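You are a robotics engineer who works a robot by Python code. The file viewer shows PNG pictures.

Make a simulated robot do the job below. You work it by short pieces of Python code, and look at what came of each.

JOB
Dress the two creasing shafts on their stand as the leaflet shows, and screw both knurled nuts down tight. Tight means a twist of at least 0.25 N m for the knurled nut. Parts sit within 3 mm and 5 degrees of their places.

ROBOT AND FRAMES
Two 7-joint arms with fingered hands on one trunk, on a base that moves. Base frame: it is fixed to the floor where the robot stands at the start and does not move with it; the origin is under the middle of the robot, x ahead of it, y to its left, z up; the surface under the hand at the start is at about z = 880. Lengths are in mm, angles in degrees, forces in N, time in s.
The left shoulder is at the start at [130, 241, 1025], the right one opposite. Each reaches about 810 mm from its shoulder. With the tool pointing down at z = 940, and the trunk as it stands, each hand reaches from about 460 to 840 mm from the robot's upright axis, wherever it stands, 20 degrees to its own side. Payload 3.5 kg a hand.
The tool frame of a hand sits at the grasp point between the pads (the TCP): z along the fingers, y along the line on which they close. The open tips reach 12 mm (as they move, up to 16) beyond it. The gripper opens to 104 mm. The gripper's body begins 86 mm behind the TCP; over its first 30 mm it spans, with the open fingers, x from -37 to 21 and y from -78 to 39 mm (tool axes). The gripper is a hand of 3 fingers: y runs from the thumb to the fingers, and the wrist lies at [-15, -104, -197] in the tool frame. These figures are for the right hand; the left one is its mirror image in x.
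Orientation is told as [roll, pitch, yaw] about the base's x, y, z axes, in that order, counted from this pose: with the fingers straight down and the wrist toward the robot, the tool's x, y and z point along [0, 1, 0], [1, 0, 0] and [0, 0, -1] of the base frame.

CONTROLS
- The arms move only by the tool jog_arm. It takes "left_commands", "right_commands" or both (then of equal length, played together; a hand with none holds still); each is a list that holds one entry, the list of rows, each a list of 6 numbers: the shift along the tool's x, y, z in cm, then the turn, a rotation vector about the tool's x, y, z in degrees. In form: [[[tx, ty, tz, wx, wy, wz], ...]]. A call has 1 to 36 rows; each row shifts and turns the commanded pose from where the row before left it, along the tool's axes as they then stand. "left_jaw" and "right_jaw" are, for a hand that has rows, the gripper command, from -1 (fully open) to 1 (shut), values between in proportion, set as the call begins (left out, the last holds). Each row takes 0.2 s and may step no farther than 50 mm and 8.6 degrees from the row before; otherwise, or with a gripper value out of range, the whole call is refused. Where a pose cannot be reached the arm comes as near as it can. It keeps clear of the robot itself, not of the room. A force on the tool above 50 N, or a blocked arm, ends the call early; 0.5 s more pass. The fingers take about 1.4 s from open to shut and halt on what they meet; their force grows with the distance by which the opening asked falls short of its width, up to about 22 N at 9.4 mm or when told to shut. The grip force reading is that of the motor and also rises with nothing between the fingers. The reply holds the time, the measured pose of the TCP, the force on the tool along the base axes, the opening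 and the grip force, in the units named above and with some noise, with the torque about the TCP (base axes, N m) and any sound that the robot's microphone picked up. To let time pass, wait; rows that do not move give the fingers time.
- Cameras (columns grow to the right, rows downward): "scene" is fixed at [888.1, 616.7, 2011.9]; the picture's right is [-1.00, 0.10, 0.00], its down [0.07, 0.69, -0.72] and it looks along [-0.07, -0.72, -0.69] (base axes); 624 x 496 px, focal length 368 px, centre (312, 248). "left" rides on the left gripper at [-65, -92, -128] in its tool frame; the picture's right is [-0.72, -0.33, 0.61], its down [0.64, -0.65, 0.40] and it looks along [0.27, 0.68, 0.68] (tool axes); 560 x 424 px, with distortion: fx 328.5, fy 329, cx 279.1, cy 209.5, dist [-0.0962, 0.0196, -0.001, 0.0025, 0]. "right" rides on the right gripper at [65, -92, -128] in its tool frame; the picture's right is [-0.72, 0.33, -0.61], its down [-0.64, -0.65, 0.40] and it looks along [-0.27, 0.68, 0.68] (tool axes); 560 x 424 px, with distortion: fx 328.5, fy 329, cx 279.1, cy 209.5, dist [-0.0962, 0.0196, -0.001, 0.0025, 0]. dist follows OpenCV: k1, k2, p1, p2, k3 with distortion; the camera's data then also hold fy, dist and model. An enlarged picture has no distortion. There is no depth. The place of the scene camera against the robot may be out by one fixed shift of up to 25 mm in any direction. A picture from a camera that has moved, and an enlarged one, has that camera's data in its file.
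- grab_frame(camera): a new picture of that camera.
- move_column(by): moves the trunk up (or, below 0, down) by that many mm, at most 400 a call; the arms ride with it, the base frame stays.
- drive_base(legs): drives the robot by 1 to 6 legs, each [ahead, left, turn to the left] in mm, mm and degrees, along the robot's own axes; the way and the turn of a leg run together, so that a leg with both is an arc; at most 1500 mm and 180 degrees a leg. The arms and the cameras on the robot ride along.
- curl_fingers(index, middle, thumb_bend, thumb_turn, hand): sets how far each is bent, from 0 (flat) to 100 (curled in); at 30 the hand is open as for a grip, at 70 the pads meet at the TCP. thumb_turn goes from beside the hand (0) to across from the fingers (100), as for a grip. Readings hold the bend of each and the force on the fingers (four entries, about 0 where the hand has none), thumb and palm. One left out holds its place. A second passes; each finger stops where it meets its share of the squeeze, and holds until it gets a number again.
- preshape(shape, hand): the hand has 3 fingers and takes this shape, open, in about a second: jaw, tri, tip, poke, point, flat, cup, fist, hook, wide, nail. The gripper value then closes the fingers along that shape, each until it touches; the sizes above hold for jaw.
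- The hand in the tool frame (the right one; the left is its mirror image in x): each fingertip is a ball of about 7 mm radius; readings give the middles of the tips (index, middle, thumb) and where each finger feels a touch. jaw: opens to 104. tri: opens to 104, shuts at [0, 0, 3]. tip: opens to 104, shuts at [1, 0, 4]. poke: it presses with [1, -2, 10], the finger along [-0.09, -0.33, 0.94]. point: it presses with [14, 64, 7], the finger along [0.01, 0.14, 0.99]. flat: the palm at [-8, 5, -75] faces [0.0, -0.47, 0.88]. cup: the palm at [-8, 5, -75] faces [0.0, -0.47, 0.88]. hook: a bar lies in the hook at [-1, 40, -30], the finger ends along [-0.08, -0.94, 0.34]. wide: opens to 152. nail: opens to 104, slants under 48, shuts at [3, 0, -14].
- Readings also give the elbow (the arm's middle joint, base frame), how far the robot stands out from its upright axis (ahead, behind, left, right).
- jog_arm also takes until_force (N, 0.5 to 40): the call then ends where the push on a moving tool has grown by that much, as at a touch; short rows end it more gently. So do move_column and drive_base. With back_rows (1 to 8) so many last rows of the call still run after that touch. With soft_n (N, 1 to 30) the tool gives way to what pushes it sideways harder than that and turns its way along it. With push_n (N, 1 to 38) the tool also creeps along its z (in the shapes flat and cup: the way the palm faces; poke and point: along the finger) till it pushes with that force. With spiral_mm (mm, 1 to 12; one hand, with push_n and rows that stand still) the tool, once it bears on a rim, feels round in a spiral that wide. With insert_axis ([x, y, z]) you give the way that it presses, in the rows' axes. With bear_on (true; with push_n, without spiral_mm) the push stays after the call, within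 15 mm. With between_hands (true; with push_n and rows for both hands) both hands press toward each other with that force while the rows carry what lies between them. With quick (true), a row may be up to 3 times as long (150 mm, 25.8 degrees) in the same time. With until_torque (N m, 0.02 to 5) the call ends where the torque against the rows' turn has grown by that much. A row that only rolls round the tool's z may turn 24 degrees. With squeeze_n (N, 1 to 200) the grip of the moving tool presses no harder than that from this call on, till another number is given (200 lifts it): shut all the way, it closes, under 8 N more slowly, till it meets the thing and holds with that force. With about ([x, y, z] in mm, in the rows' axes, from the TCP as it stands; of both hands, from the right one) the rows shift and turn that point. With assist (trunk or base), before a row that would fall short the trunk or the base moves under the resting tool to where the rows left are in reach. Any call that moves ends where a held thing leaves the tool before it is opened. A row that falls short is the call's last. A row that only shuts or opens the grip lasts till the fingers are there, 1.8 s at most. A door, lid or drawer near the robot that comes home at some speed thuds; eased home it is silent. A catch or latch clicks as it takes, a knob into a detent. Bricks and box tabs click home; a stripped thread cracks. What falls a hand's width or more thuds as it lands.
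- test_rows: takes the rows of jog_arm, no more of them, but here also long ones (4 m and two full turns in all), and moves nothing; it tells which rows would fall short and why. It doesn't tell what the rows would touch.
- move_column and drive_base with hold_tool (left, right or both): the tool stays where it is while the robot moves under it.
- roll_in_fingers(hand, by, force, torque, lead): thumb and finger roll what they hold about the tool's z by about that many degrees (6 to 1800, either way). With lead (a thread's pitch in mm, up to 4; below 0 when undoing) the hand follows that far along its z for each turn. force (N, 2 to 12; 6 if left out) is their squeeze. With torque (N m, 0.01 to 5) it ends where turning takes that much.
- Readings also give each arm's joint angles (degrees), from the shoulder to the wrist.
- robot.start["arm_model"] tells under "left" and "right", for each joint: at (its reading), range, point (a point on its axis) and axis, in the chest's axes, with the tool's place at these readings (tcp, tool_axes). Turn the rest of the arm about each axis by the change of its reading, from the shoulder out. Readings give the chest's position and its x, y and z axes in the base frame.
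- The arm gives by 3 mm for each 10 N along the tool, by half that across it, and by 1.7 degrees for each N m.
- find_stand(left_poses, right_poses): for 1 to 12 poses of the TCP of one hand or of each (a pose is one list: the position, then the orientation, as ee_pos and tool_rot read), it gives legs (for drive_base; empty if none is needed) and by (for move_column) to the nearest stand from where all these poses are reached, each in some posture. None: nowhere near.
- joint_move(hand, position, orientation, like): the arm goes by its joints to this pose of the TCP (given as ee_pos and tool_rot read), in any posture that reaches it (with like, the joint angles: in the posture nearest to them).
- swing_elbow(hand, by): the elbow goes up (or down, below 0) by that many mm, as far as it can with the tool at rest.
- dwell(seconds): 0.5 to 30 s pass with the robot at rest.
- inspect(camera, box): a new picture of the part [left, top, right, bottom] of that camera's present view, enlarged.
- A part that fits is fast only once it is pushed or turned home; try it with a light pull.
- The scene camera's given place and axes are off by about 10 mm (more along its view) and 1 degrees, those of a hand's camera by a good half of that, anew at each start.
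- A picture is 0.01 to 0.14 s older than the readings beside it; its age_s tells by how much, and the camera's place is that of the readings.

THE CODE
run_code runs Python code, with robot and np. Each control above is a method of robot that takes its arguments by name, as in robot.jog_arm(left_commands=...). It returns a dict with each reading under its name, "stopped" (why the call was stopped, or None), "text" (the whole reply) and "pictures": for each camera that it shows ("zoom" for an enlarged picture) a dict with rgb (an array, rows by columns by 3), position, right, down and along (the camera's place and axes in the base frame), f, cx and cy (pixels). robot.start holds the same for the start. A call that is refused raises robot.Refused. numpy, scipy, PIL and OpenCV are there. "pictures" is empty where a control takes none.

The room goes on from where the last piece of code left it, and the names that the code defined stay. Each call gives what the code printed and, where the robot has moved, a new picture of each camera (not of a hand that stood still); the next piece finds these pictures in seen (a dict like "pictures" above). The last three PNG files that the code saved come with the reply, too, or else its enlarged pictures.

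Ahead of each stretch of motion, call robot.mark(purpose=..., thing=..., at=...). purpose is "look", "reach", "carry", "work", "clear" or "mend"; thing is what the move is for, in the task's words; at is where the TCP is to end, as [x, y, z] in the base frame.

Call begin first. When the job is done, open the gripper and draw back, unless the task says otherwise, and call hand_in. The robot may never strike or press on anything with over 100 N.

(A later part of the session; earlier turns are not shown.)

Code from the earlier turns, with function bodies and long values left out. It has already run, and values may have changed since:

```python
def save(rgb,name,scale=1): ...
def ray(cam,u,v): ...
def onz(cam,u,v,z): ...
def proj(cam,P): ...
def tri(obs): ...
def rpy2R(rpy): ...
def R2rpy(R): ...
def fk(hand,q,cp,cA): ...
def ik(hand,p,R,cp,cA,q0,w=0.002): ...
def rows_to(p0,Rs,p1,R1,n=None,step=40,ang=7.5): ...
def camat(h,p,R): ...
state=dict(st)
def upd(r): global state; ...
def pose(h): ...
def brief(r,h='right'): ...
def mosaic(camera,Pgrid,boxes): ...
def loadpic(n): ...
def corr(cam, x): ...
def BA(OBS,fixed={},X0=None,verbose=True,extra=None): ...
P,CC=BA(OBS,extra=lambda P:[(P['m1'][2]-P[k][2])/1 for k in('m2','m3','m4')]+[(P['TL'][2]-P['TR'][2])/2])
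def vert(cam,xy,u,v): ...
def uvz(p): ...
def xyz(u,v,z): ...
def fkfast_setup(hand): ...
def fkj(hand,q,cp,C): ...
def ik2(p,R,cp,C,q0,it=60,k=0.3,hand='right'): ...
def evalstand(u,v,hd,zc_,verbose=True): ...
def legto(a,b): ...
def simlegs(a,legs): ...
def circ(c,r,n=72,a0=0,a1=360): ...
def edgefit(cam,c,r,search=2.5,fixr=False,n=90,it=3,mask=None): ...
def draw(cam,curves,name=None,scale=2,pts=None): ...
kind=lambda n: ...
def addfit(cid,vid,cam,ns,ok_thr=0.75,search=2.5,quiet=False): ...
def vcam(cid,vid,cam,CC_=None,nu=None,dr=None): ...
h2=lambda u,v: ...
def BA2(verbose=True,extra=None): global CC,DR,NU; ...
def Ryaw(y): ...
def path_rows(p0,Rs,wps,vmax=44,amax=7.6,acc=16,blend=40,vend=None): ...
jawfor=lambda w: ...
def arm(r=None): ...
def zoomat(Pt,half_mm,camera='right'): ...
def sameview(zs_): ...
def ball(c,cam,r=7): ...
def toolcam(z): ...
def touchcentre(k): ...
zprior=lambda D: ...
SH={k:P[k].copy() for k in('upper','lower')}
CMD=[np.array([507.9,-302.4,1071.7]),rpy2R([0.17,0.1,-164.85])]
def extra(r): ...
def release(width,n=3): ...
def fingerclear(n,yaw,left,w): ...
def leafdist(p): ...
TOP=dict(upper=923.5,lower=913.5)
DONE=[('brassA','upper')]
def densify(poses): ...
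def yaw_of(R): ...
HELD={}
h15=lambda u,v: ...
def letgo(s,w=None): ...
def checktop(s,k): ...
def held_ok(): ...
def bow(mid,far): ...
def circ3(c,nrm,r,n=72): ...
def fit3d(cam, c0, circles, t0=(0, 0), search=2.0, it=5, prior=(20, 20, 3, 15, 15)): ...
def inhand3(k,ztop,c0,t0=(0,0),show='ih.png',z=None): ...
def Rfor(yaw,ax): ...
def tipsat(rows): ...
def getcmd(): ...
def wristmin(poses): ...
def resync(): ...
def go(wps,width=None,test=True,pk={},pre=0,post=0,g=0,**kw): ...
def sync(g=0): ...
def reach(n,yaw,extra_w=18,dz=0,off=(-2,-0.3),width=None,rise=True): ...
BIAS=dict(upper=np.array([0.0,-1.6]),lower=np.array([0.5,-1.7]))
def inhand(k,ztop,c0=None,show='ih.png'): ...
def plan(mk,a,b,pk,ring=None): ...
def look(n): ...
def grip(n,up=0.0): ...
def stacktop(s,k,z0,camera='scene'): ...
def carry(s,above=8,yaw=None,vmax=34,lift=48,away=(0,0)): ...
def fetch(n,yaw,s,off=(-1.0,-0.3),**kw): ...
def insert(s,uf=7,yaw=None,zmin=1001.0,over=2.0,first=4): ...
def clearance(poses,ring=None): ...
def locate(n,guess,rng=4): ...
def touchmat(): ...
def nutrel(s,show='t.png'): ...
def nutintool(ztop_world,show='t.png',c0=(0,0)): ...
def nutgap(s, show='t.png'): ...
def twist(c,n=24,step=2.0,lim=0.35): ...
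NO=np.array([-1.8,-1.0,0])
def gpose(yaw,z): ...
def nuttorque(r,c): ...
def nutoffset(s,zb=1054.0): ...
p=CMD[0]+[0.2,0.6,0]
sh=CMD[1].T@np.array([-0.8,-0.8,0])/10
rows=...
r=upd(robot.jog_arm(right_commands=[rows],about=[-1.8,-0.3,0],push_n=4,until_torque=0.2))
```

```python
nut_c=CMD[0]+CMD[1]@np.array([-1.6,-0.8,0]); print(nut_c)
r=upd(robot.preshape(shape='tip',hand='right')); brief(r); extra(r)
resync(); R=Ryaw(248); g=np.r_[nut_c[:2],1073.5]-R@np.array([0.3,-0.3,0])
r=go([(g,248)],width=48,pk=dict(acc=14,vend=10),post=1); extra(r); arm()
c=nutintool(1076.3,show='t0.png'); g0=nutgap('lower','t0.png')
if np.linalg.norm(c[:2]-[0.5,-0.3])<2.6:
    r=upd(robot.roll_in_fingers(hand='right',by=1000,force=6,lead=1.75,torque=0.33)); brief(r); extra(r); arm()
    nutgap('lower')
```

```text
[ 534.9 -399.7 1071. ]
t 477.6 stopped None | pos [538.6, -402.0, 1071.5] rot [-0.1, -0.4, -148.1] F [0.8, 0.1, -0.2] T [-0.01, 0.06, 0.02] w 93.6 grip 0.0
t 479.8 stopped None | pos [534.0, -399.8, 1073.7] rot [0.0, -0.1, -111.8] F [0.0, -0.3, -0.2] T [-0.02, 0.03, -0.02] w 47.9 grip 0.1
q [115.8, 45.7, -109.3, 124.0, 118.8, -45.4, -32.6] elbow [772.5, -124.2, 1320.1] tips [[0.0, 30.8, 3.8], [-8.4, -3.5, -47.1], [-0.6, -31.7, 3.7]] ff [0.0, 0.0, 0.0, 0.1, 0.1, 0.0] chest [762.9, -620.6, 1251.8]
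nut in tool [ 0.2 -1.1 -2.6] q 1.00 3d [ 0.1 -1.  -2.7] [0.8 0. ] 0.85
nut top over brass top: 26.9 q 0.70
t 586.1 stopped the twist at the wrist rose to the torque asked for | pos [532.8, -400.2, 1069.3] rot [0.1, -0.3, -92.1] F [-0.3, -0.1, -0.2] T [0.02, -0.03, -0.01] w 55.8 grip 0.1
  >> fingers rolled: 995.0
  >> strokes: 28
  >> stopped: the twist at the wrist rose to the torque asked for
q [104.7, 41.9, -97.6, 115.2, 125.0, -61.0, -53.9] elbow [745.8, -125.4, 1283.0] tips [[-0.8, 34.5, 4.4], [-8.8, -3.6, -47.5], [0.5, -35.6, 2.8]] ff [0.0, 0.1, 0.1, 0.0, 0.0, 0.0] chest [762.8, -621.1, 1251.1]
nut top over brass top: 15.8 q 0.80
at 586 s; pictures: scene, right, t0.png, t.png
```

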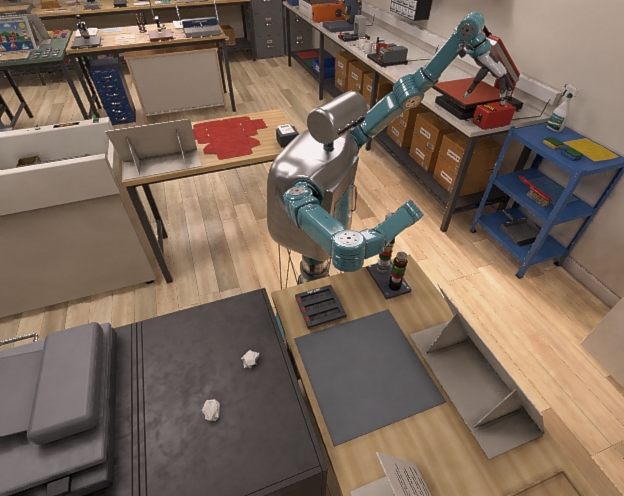

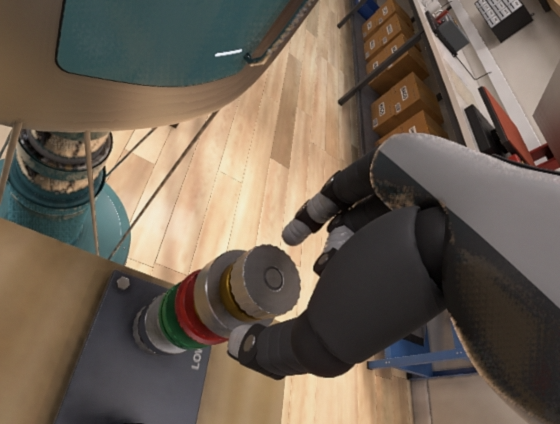

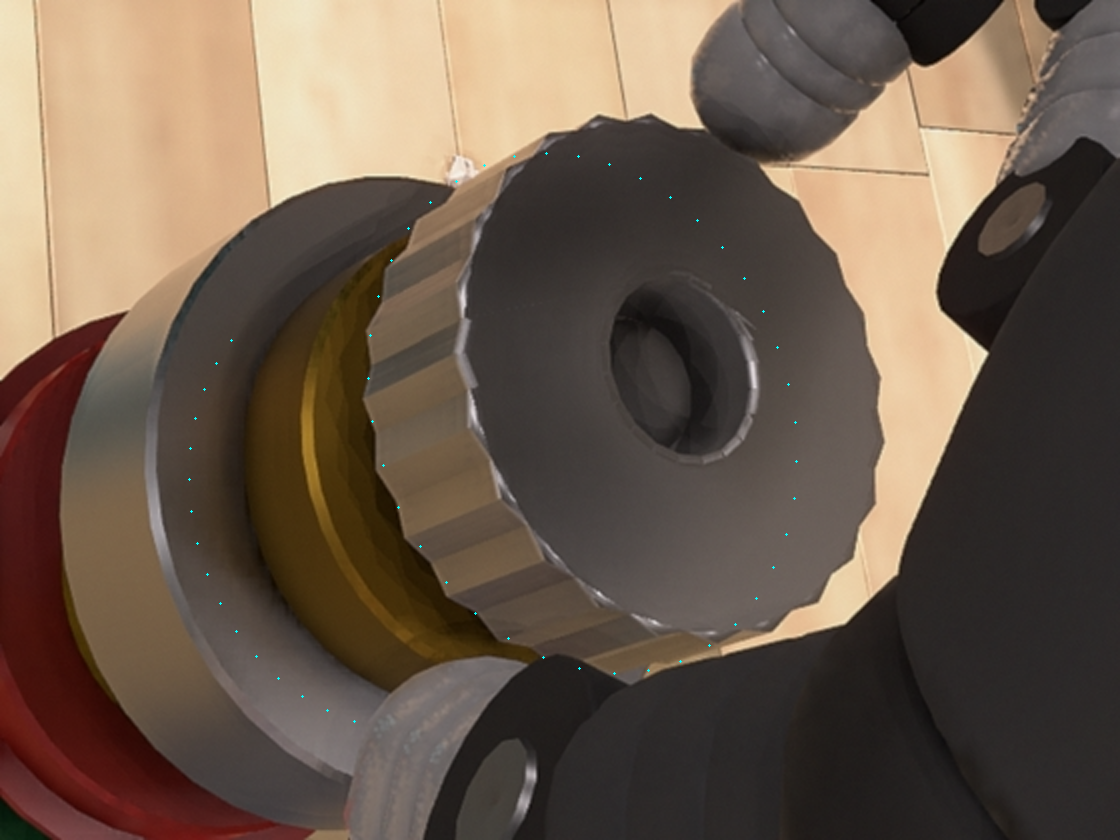

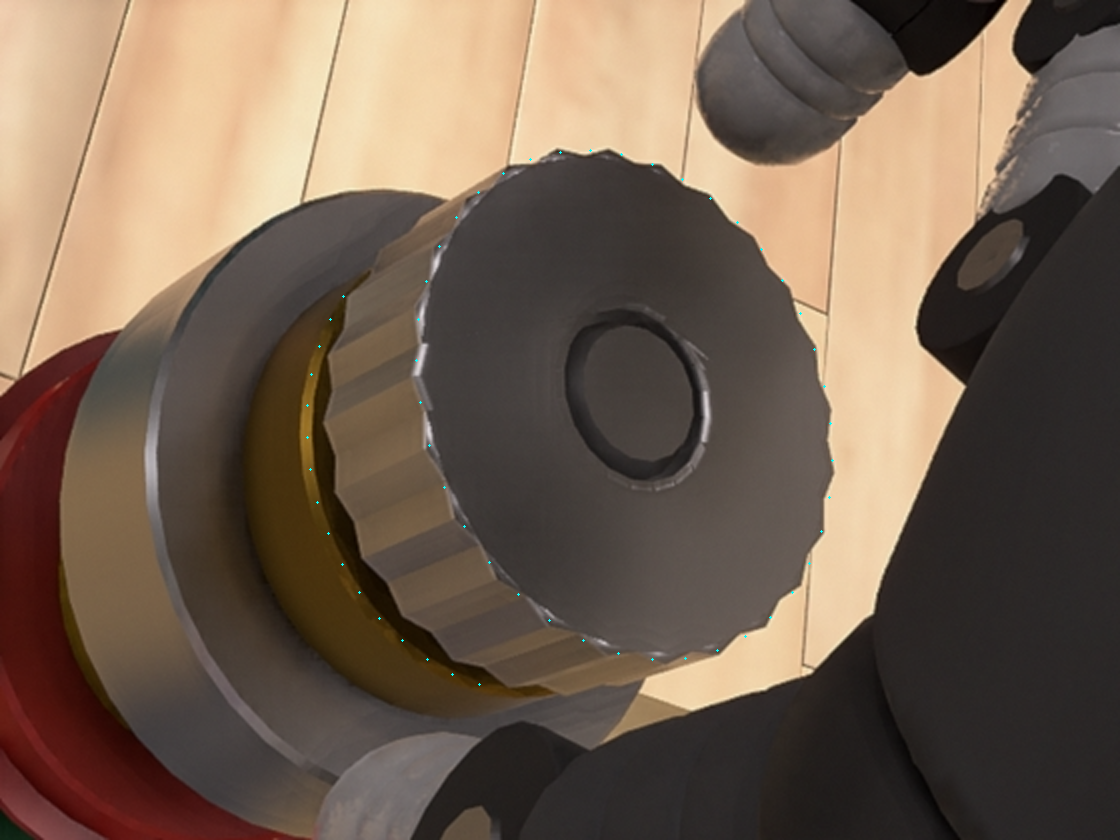

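```python
c=nutintool(1070.4,show='t0.png'); resync(); print(CMD[0],R2rpy(CMD[1]))
NUT=CMD[0]+CMD[1]@np.r_[c[:2],0]; NUT[2]=0; print(NUT)
r=upd(robot.preshape(shape='jaw',hand='right')); brief(r); extra(r)
y0=yaw_of(CMD[1])
r=go([gpose(y0-6,1067.3)],width=52,pk=dict(acc=12,vend=12),post=1); arm()
c=nutintool(1070.4,show='t0.png',c0=(-1.5,-1))
if np.linalg.norm(c[:2]-NO[:2])<2.5:
    r=upd(robot.jog_arm(right_commands=[[[0.]*6]*2],right_jaw=1.0,squeeze_n=200)); brief(r); extra(r); arm(); nuttorque(r,c)
    r=twist(c,n=14,step=2.0,lim=0.36); c2=nutintool(1070.4,show='t.png',c0=c[:2]); nuttorque(r,c2)
```

```text
nut in tool [ 1.6 -1.4 -1.1] q 1.00 3d [ 1.5 -1.4 -1.1] [ 0.9 -0.7] 0.90
[ 534.  -399.8 1069. ] [  0.   0. -92.]
[ 535.7 -398.5    0. ]
t 587.0 stopped None | pos [532.8, -400.1, 1069.6] rot [0.0, 0.1, -92.0] F [0.3, -0.3, -0.1] T [-0.01, 0.0, 0.0] w 94.6 grip 0.1
t 588.4 stopped None | pos [537.5, -399.8, 1067.3] rot [0.1, 0.2, -98.0] F [1.1, 0.2, 0.4] T [0.01, 0.01, -0.02] w 52.5 grip 0.0
q [105.7, 44.0, -98.8, 118.7, 121.8, -57.3, -46.6] elbow [758.7, -122.9, 1285.7] tips [[5.1, 33.5, 3.9], [-10.8, 33.5, 3.9], [-0.1, -32.7, 3.0]] ff [0.1, 0.0, 0.0, 0.0, 0.1, 0.0] chest [762.6, -621.2, 1251.1]
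nut in tool [-1.9 -1.  -3.1] q 1.00 3d [-2.1 -0.9 -3.1] [ 0.8 -0.3] 0.91
t 590.2 stopped None | pos [537.7, -400.3, 1066.5] rot [0.1, 0.2, -97.9] F [0.3, -2.4, 0.1] T [-0.01, -0.01, 0.03] w 28.1 grip 21.6
q [105.7, 44.0, -98.8, 118.7, 121.8, -57.3, -46.7] elbow [755.3, -122.8, 1283.9] tips [[5.6, 20.8, 3.2], [-10.8, 22.0, 3.3], [0.5, -22.9, 2.8]] ff [13.8, 8.3, 0.0, 0.0, 20.1, 0.1] chest [762.7, -621.5, 1251.1]
torque about the nut 0.029 F [ 0.2 -0.9 -0. ]
t 593.4 stopped stopped in row 9 (right hand): the torque grew by the amount asked; the commanded pose is now the measured one | pos [539.5, -403.0, 1067.1] rot [0.3, -0.2, -113.3] F [3.2, -3.1, 0.6] T [-0.02, 0.02, 0.14] w 27.3 grip 21.7
  >> stopped in row 9 (right hand): the torque grew by the amount asked; the commanded pose is now the measured one
q [109.4, 47.4, -103.1, 125.7, 112.5, -48.1, -26.8] elbow [775.9, -116.2, 1296.3] tips [[6.0, 19.2, 3.6], [-12.3, 21.5, 3.7], [8.5, -18.7, 1.5]] ff [13.4, 9.8, 0.1, 0.0, 17.2, 0.0] chest [763.1, -620.4, 1251.5]
[[3.3, 15.0, 3.0], [-9.8, 16.9, 3.8], [5.8, -16.0, 1.4]]
nut in tool [-5.4 -2.4 -3.3] q 0.86 3d [-6.4 -1.1 -1.5] [0.3 0.9] 0.82
torque about the nut 0.142 F [ 3.2 -3.1  0.6]
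at 593 s; pictures: scene, right, t0.png, t.png
```

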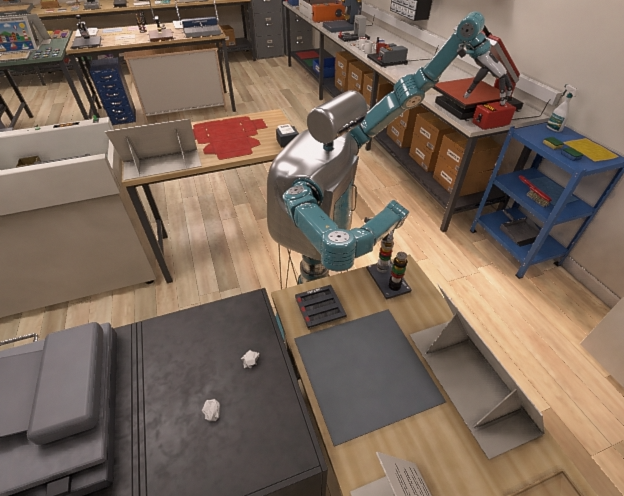

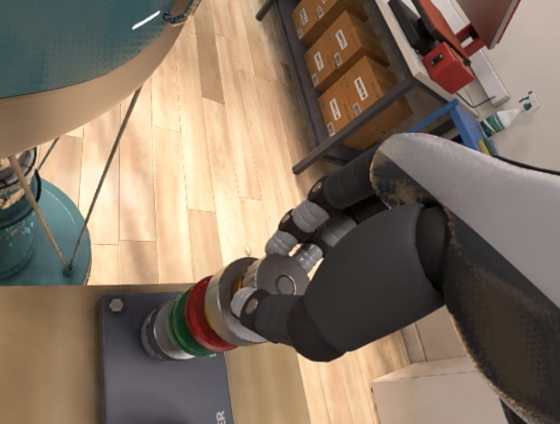

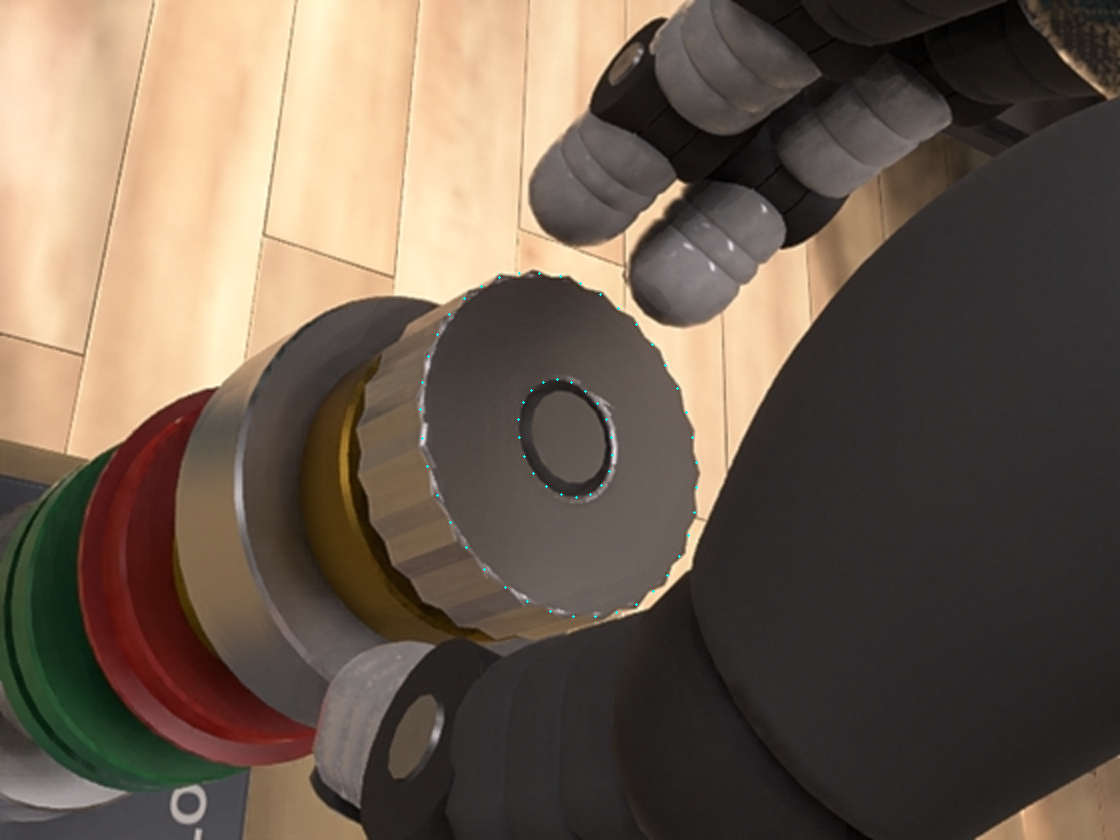

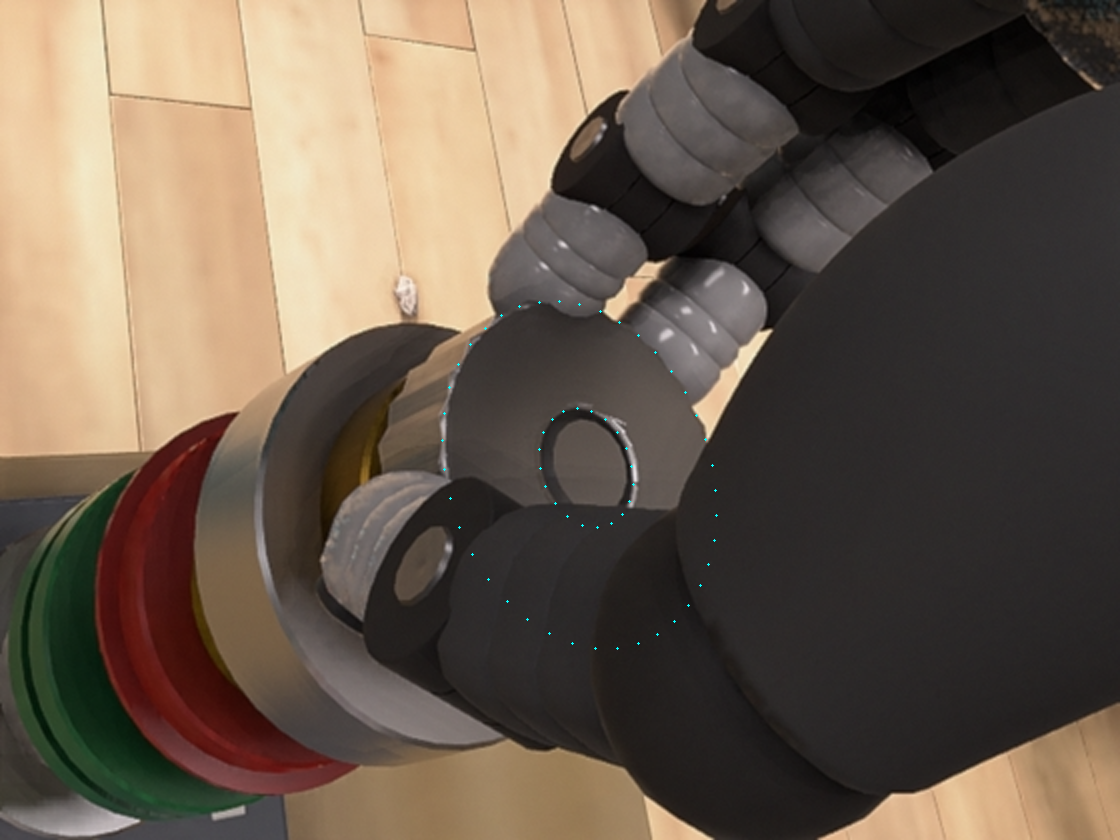

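```python
robot.mark(purpose='clear',thing='knurled nut on the LOWER shaft',at=[640.,-200.,1190.])
r=release(60,n=1); DONE.append(('nutB','lower')); TOP['lower']=1070.5
nutgap('lower','t0.png'); resync(); p=CMD[0].copy(); y0=yaw_of(CMD[1])
wps=[(np.r_[p[:2],1135],y0,30),(np.array([560,-290,1170.]),228,60),(np.array([640,-200,1190.]),215)]
pk=dict(acc=12,vend=10); poses=path_rows(CMD[0],CMD[1],wps,**pk)[1]; print(clearance(densify(poses)),wristmin(poses))
r=go(wps,pk=pk,width=80); extra(r); arm()
z=robot.inspect(camera='scene',box=[362,228,424,302])['pictures']['zoom']; save(z['rgb'],'f1.png',2); zf=z
zh=zoomat(np.array([522,-351,985.]),125); save(zh['rgb'],'f2.png',2)
```

```text
t 595.4 stopped None | pos [539.0, -402.4, 1066.7] rot [0.3, -0.2, -113.3] F [-0.1, 0.0, -0.3] T [-0.01, 0.01, -0.01] w 57.9 grip 0.0
nut top over brass top: 16.0 q 0.74
(43.9, 'upper', array([ 538., -402., 1080.])) (317, 340)
t 597.8 stopped None | pos [639.3, -198.8, 1191.0] rot [-0.4, -0.2, -144.9] F [0.4, 0.5, -0.3] T [0.03, 0.0, 0.04] w 78.5 grip 0.1
q [125.9, 85.5, -92.9, 119.8, 122.8, -78.7, -25.7] elbow [972.8, -122.1, 1273.3] tips [[5.5, 46.3, 4.1], [-10.3, 47.4, 3.9], [0.0, -48.0, 3.4]] ff [0.1, 0.0, 0.0, 0.0, 0.0, 0.0] chest [763.7, -620.5, 1249.9]
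at 598 s; pictures: scene, right, t0.png, f1.png, f2.png
```

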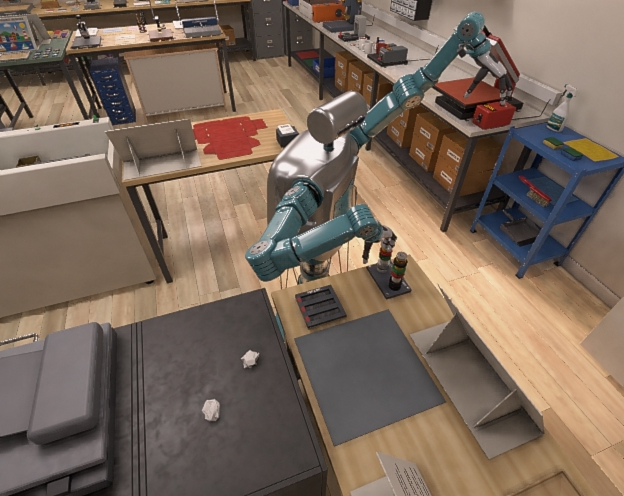

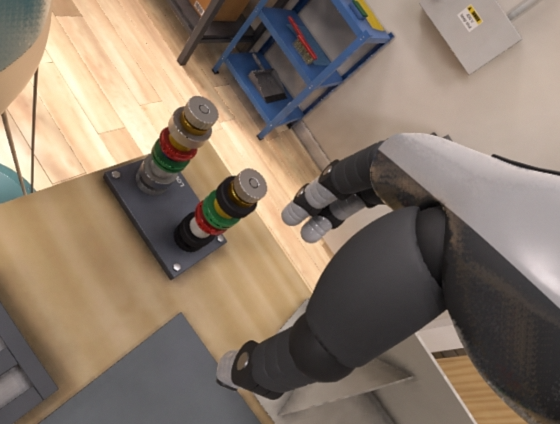

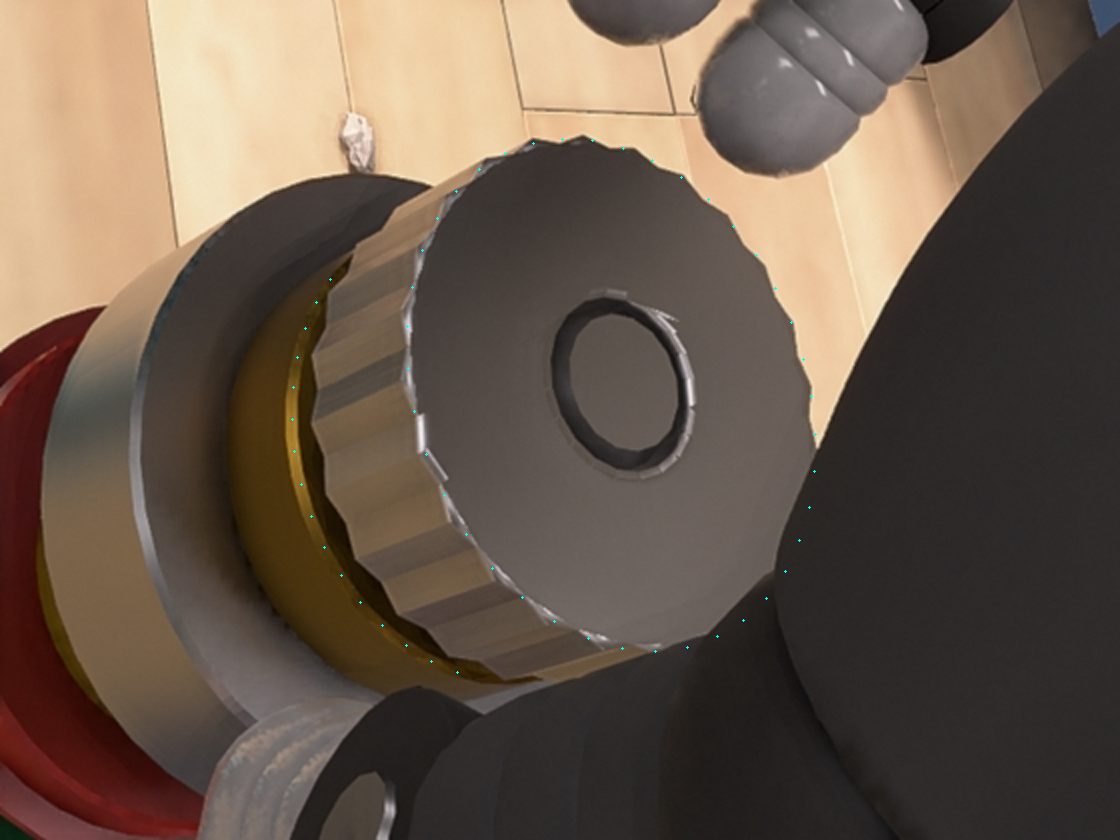

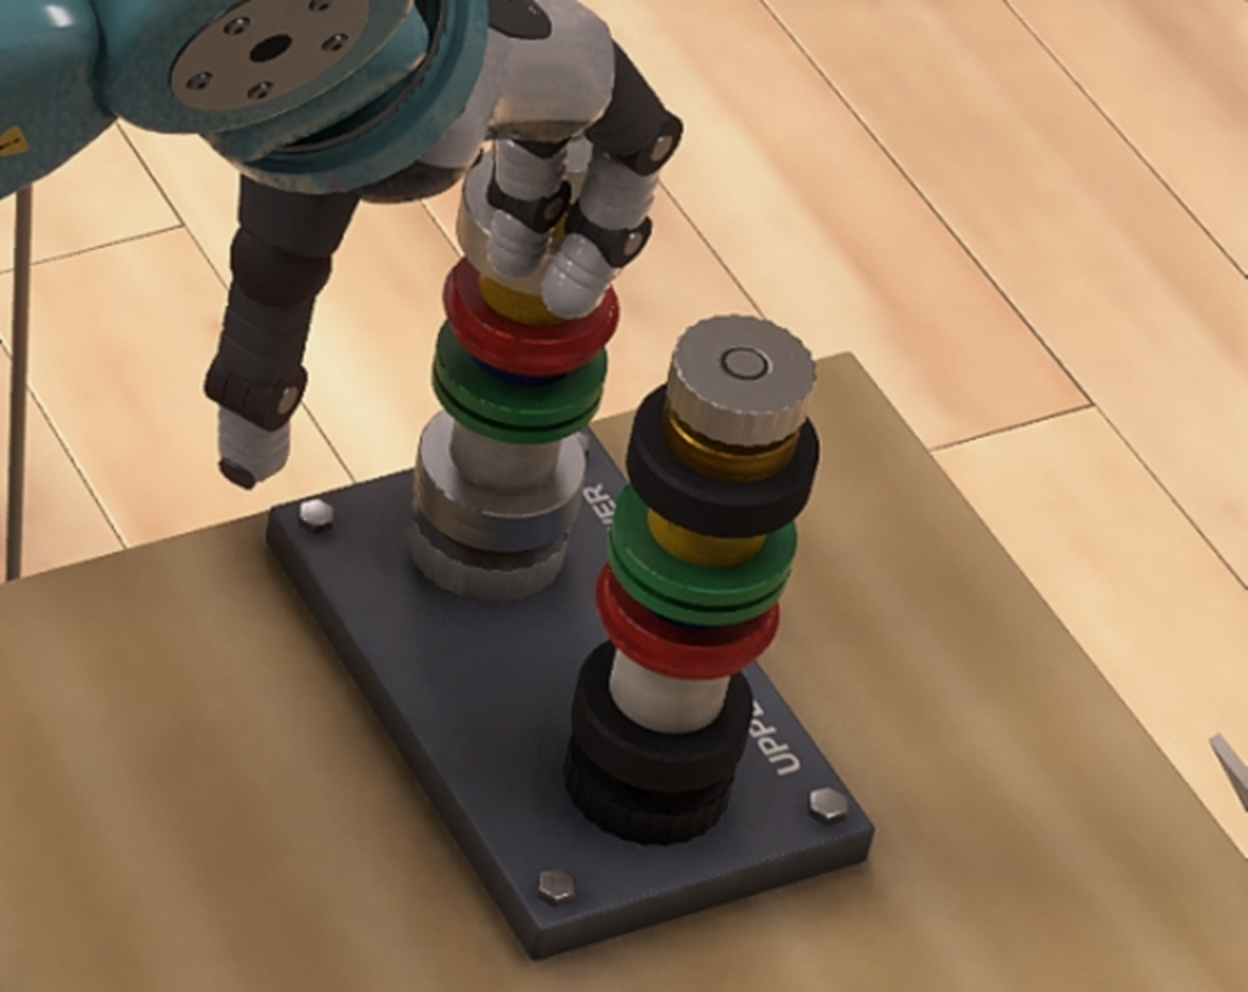

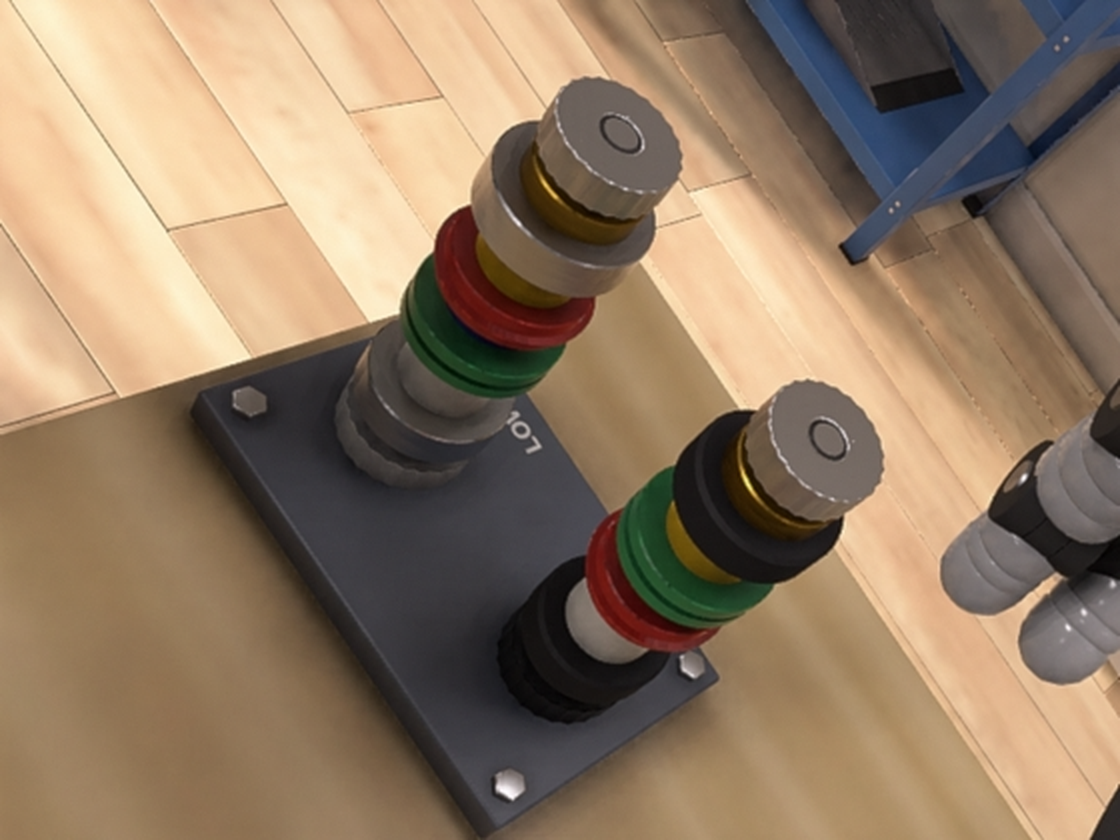

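Request:
hand_in()

```text
Handed in.
```

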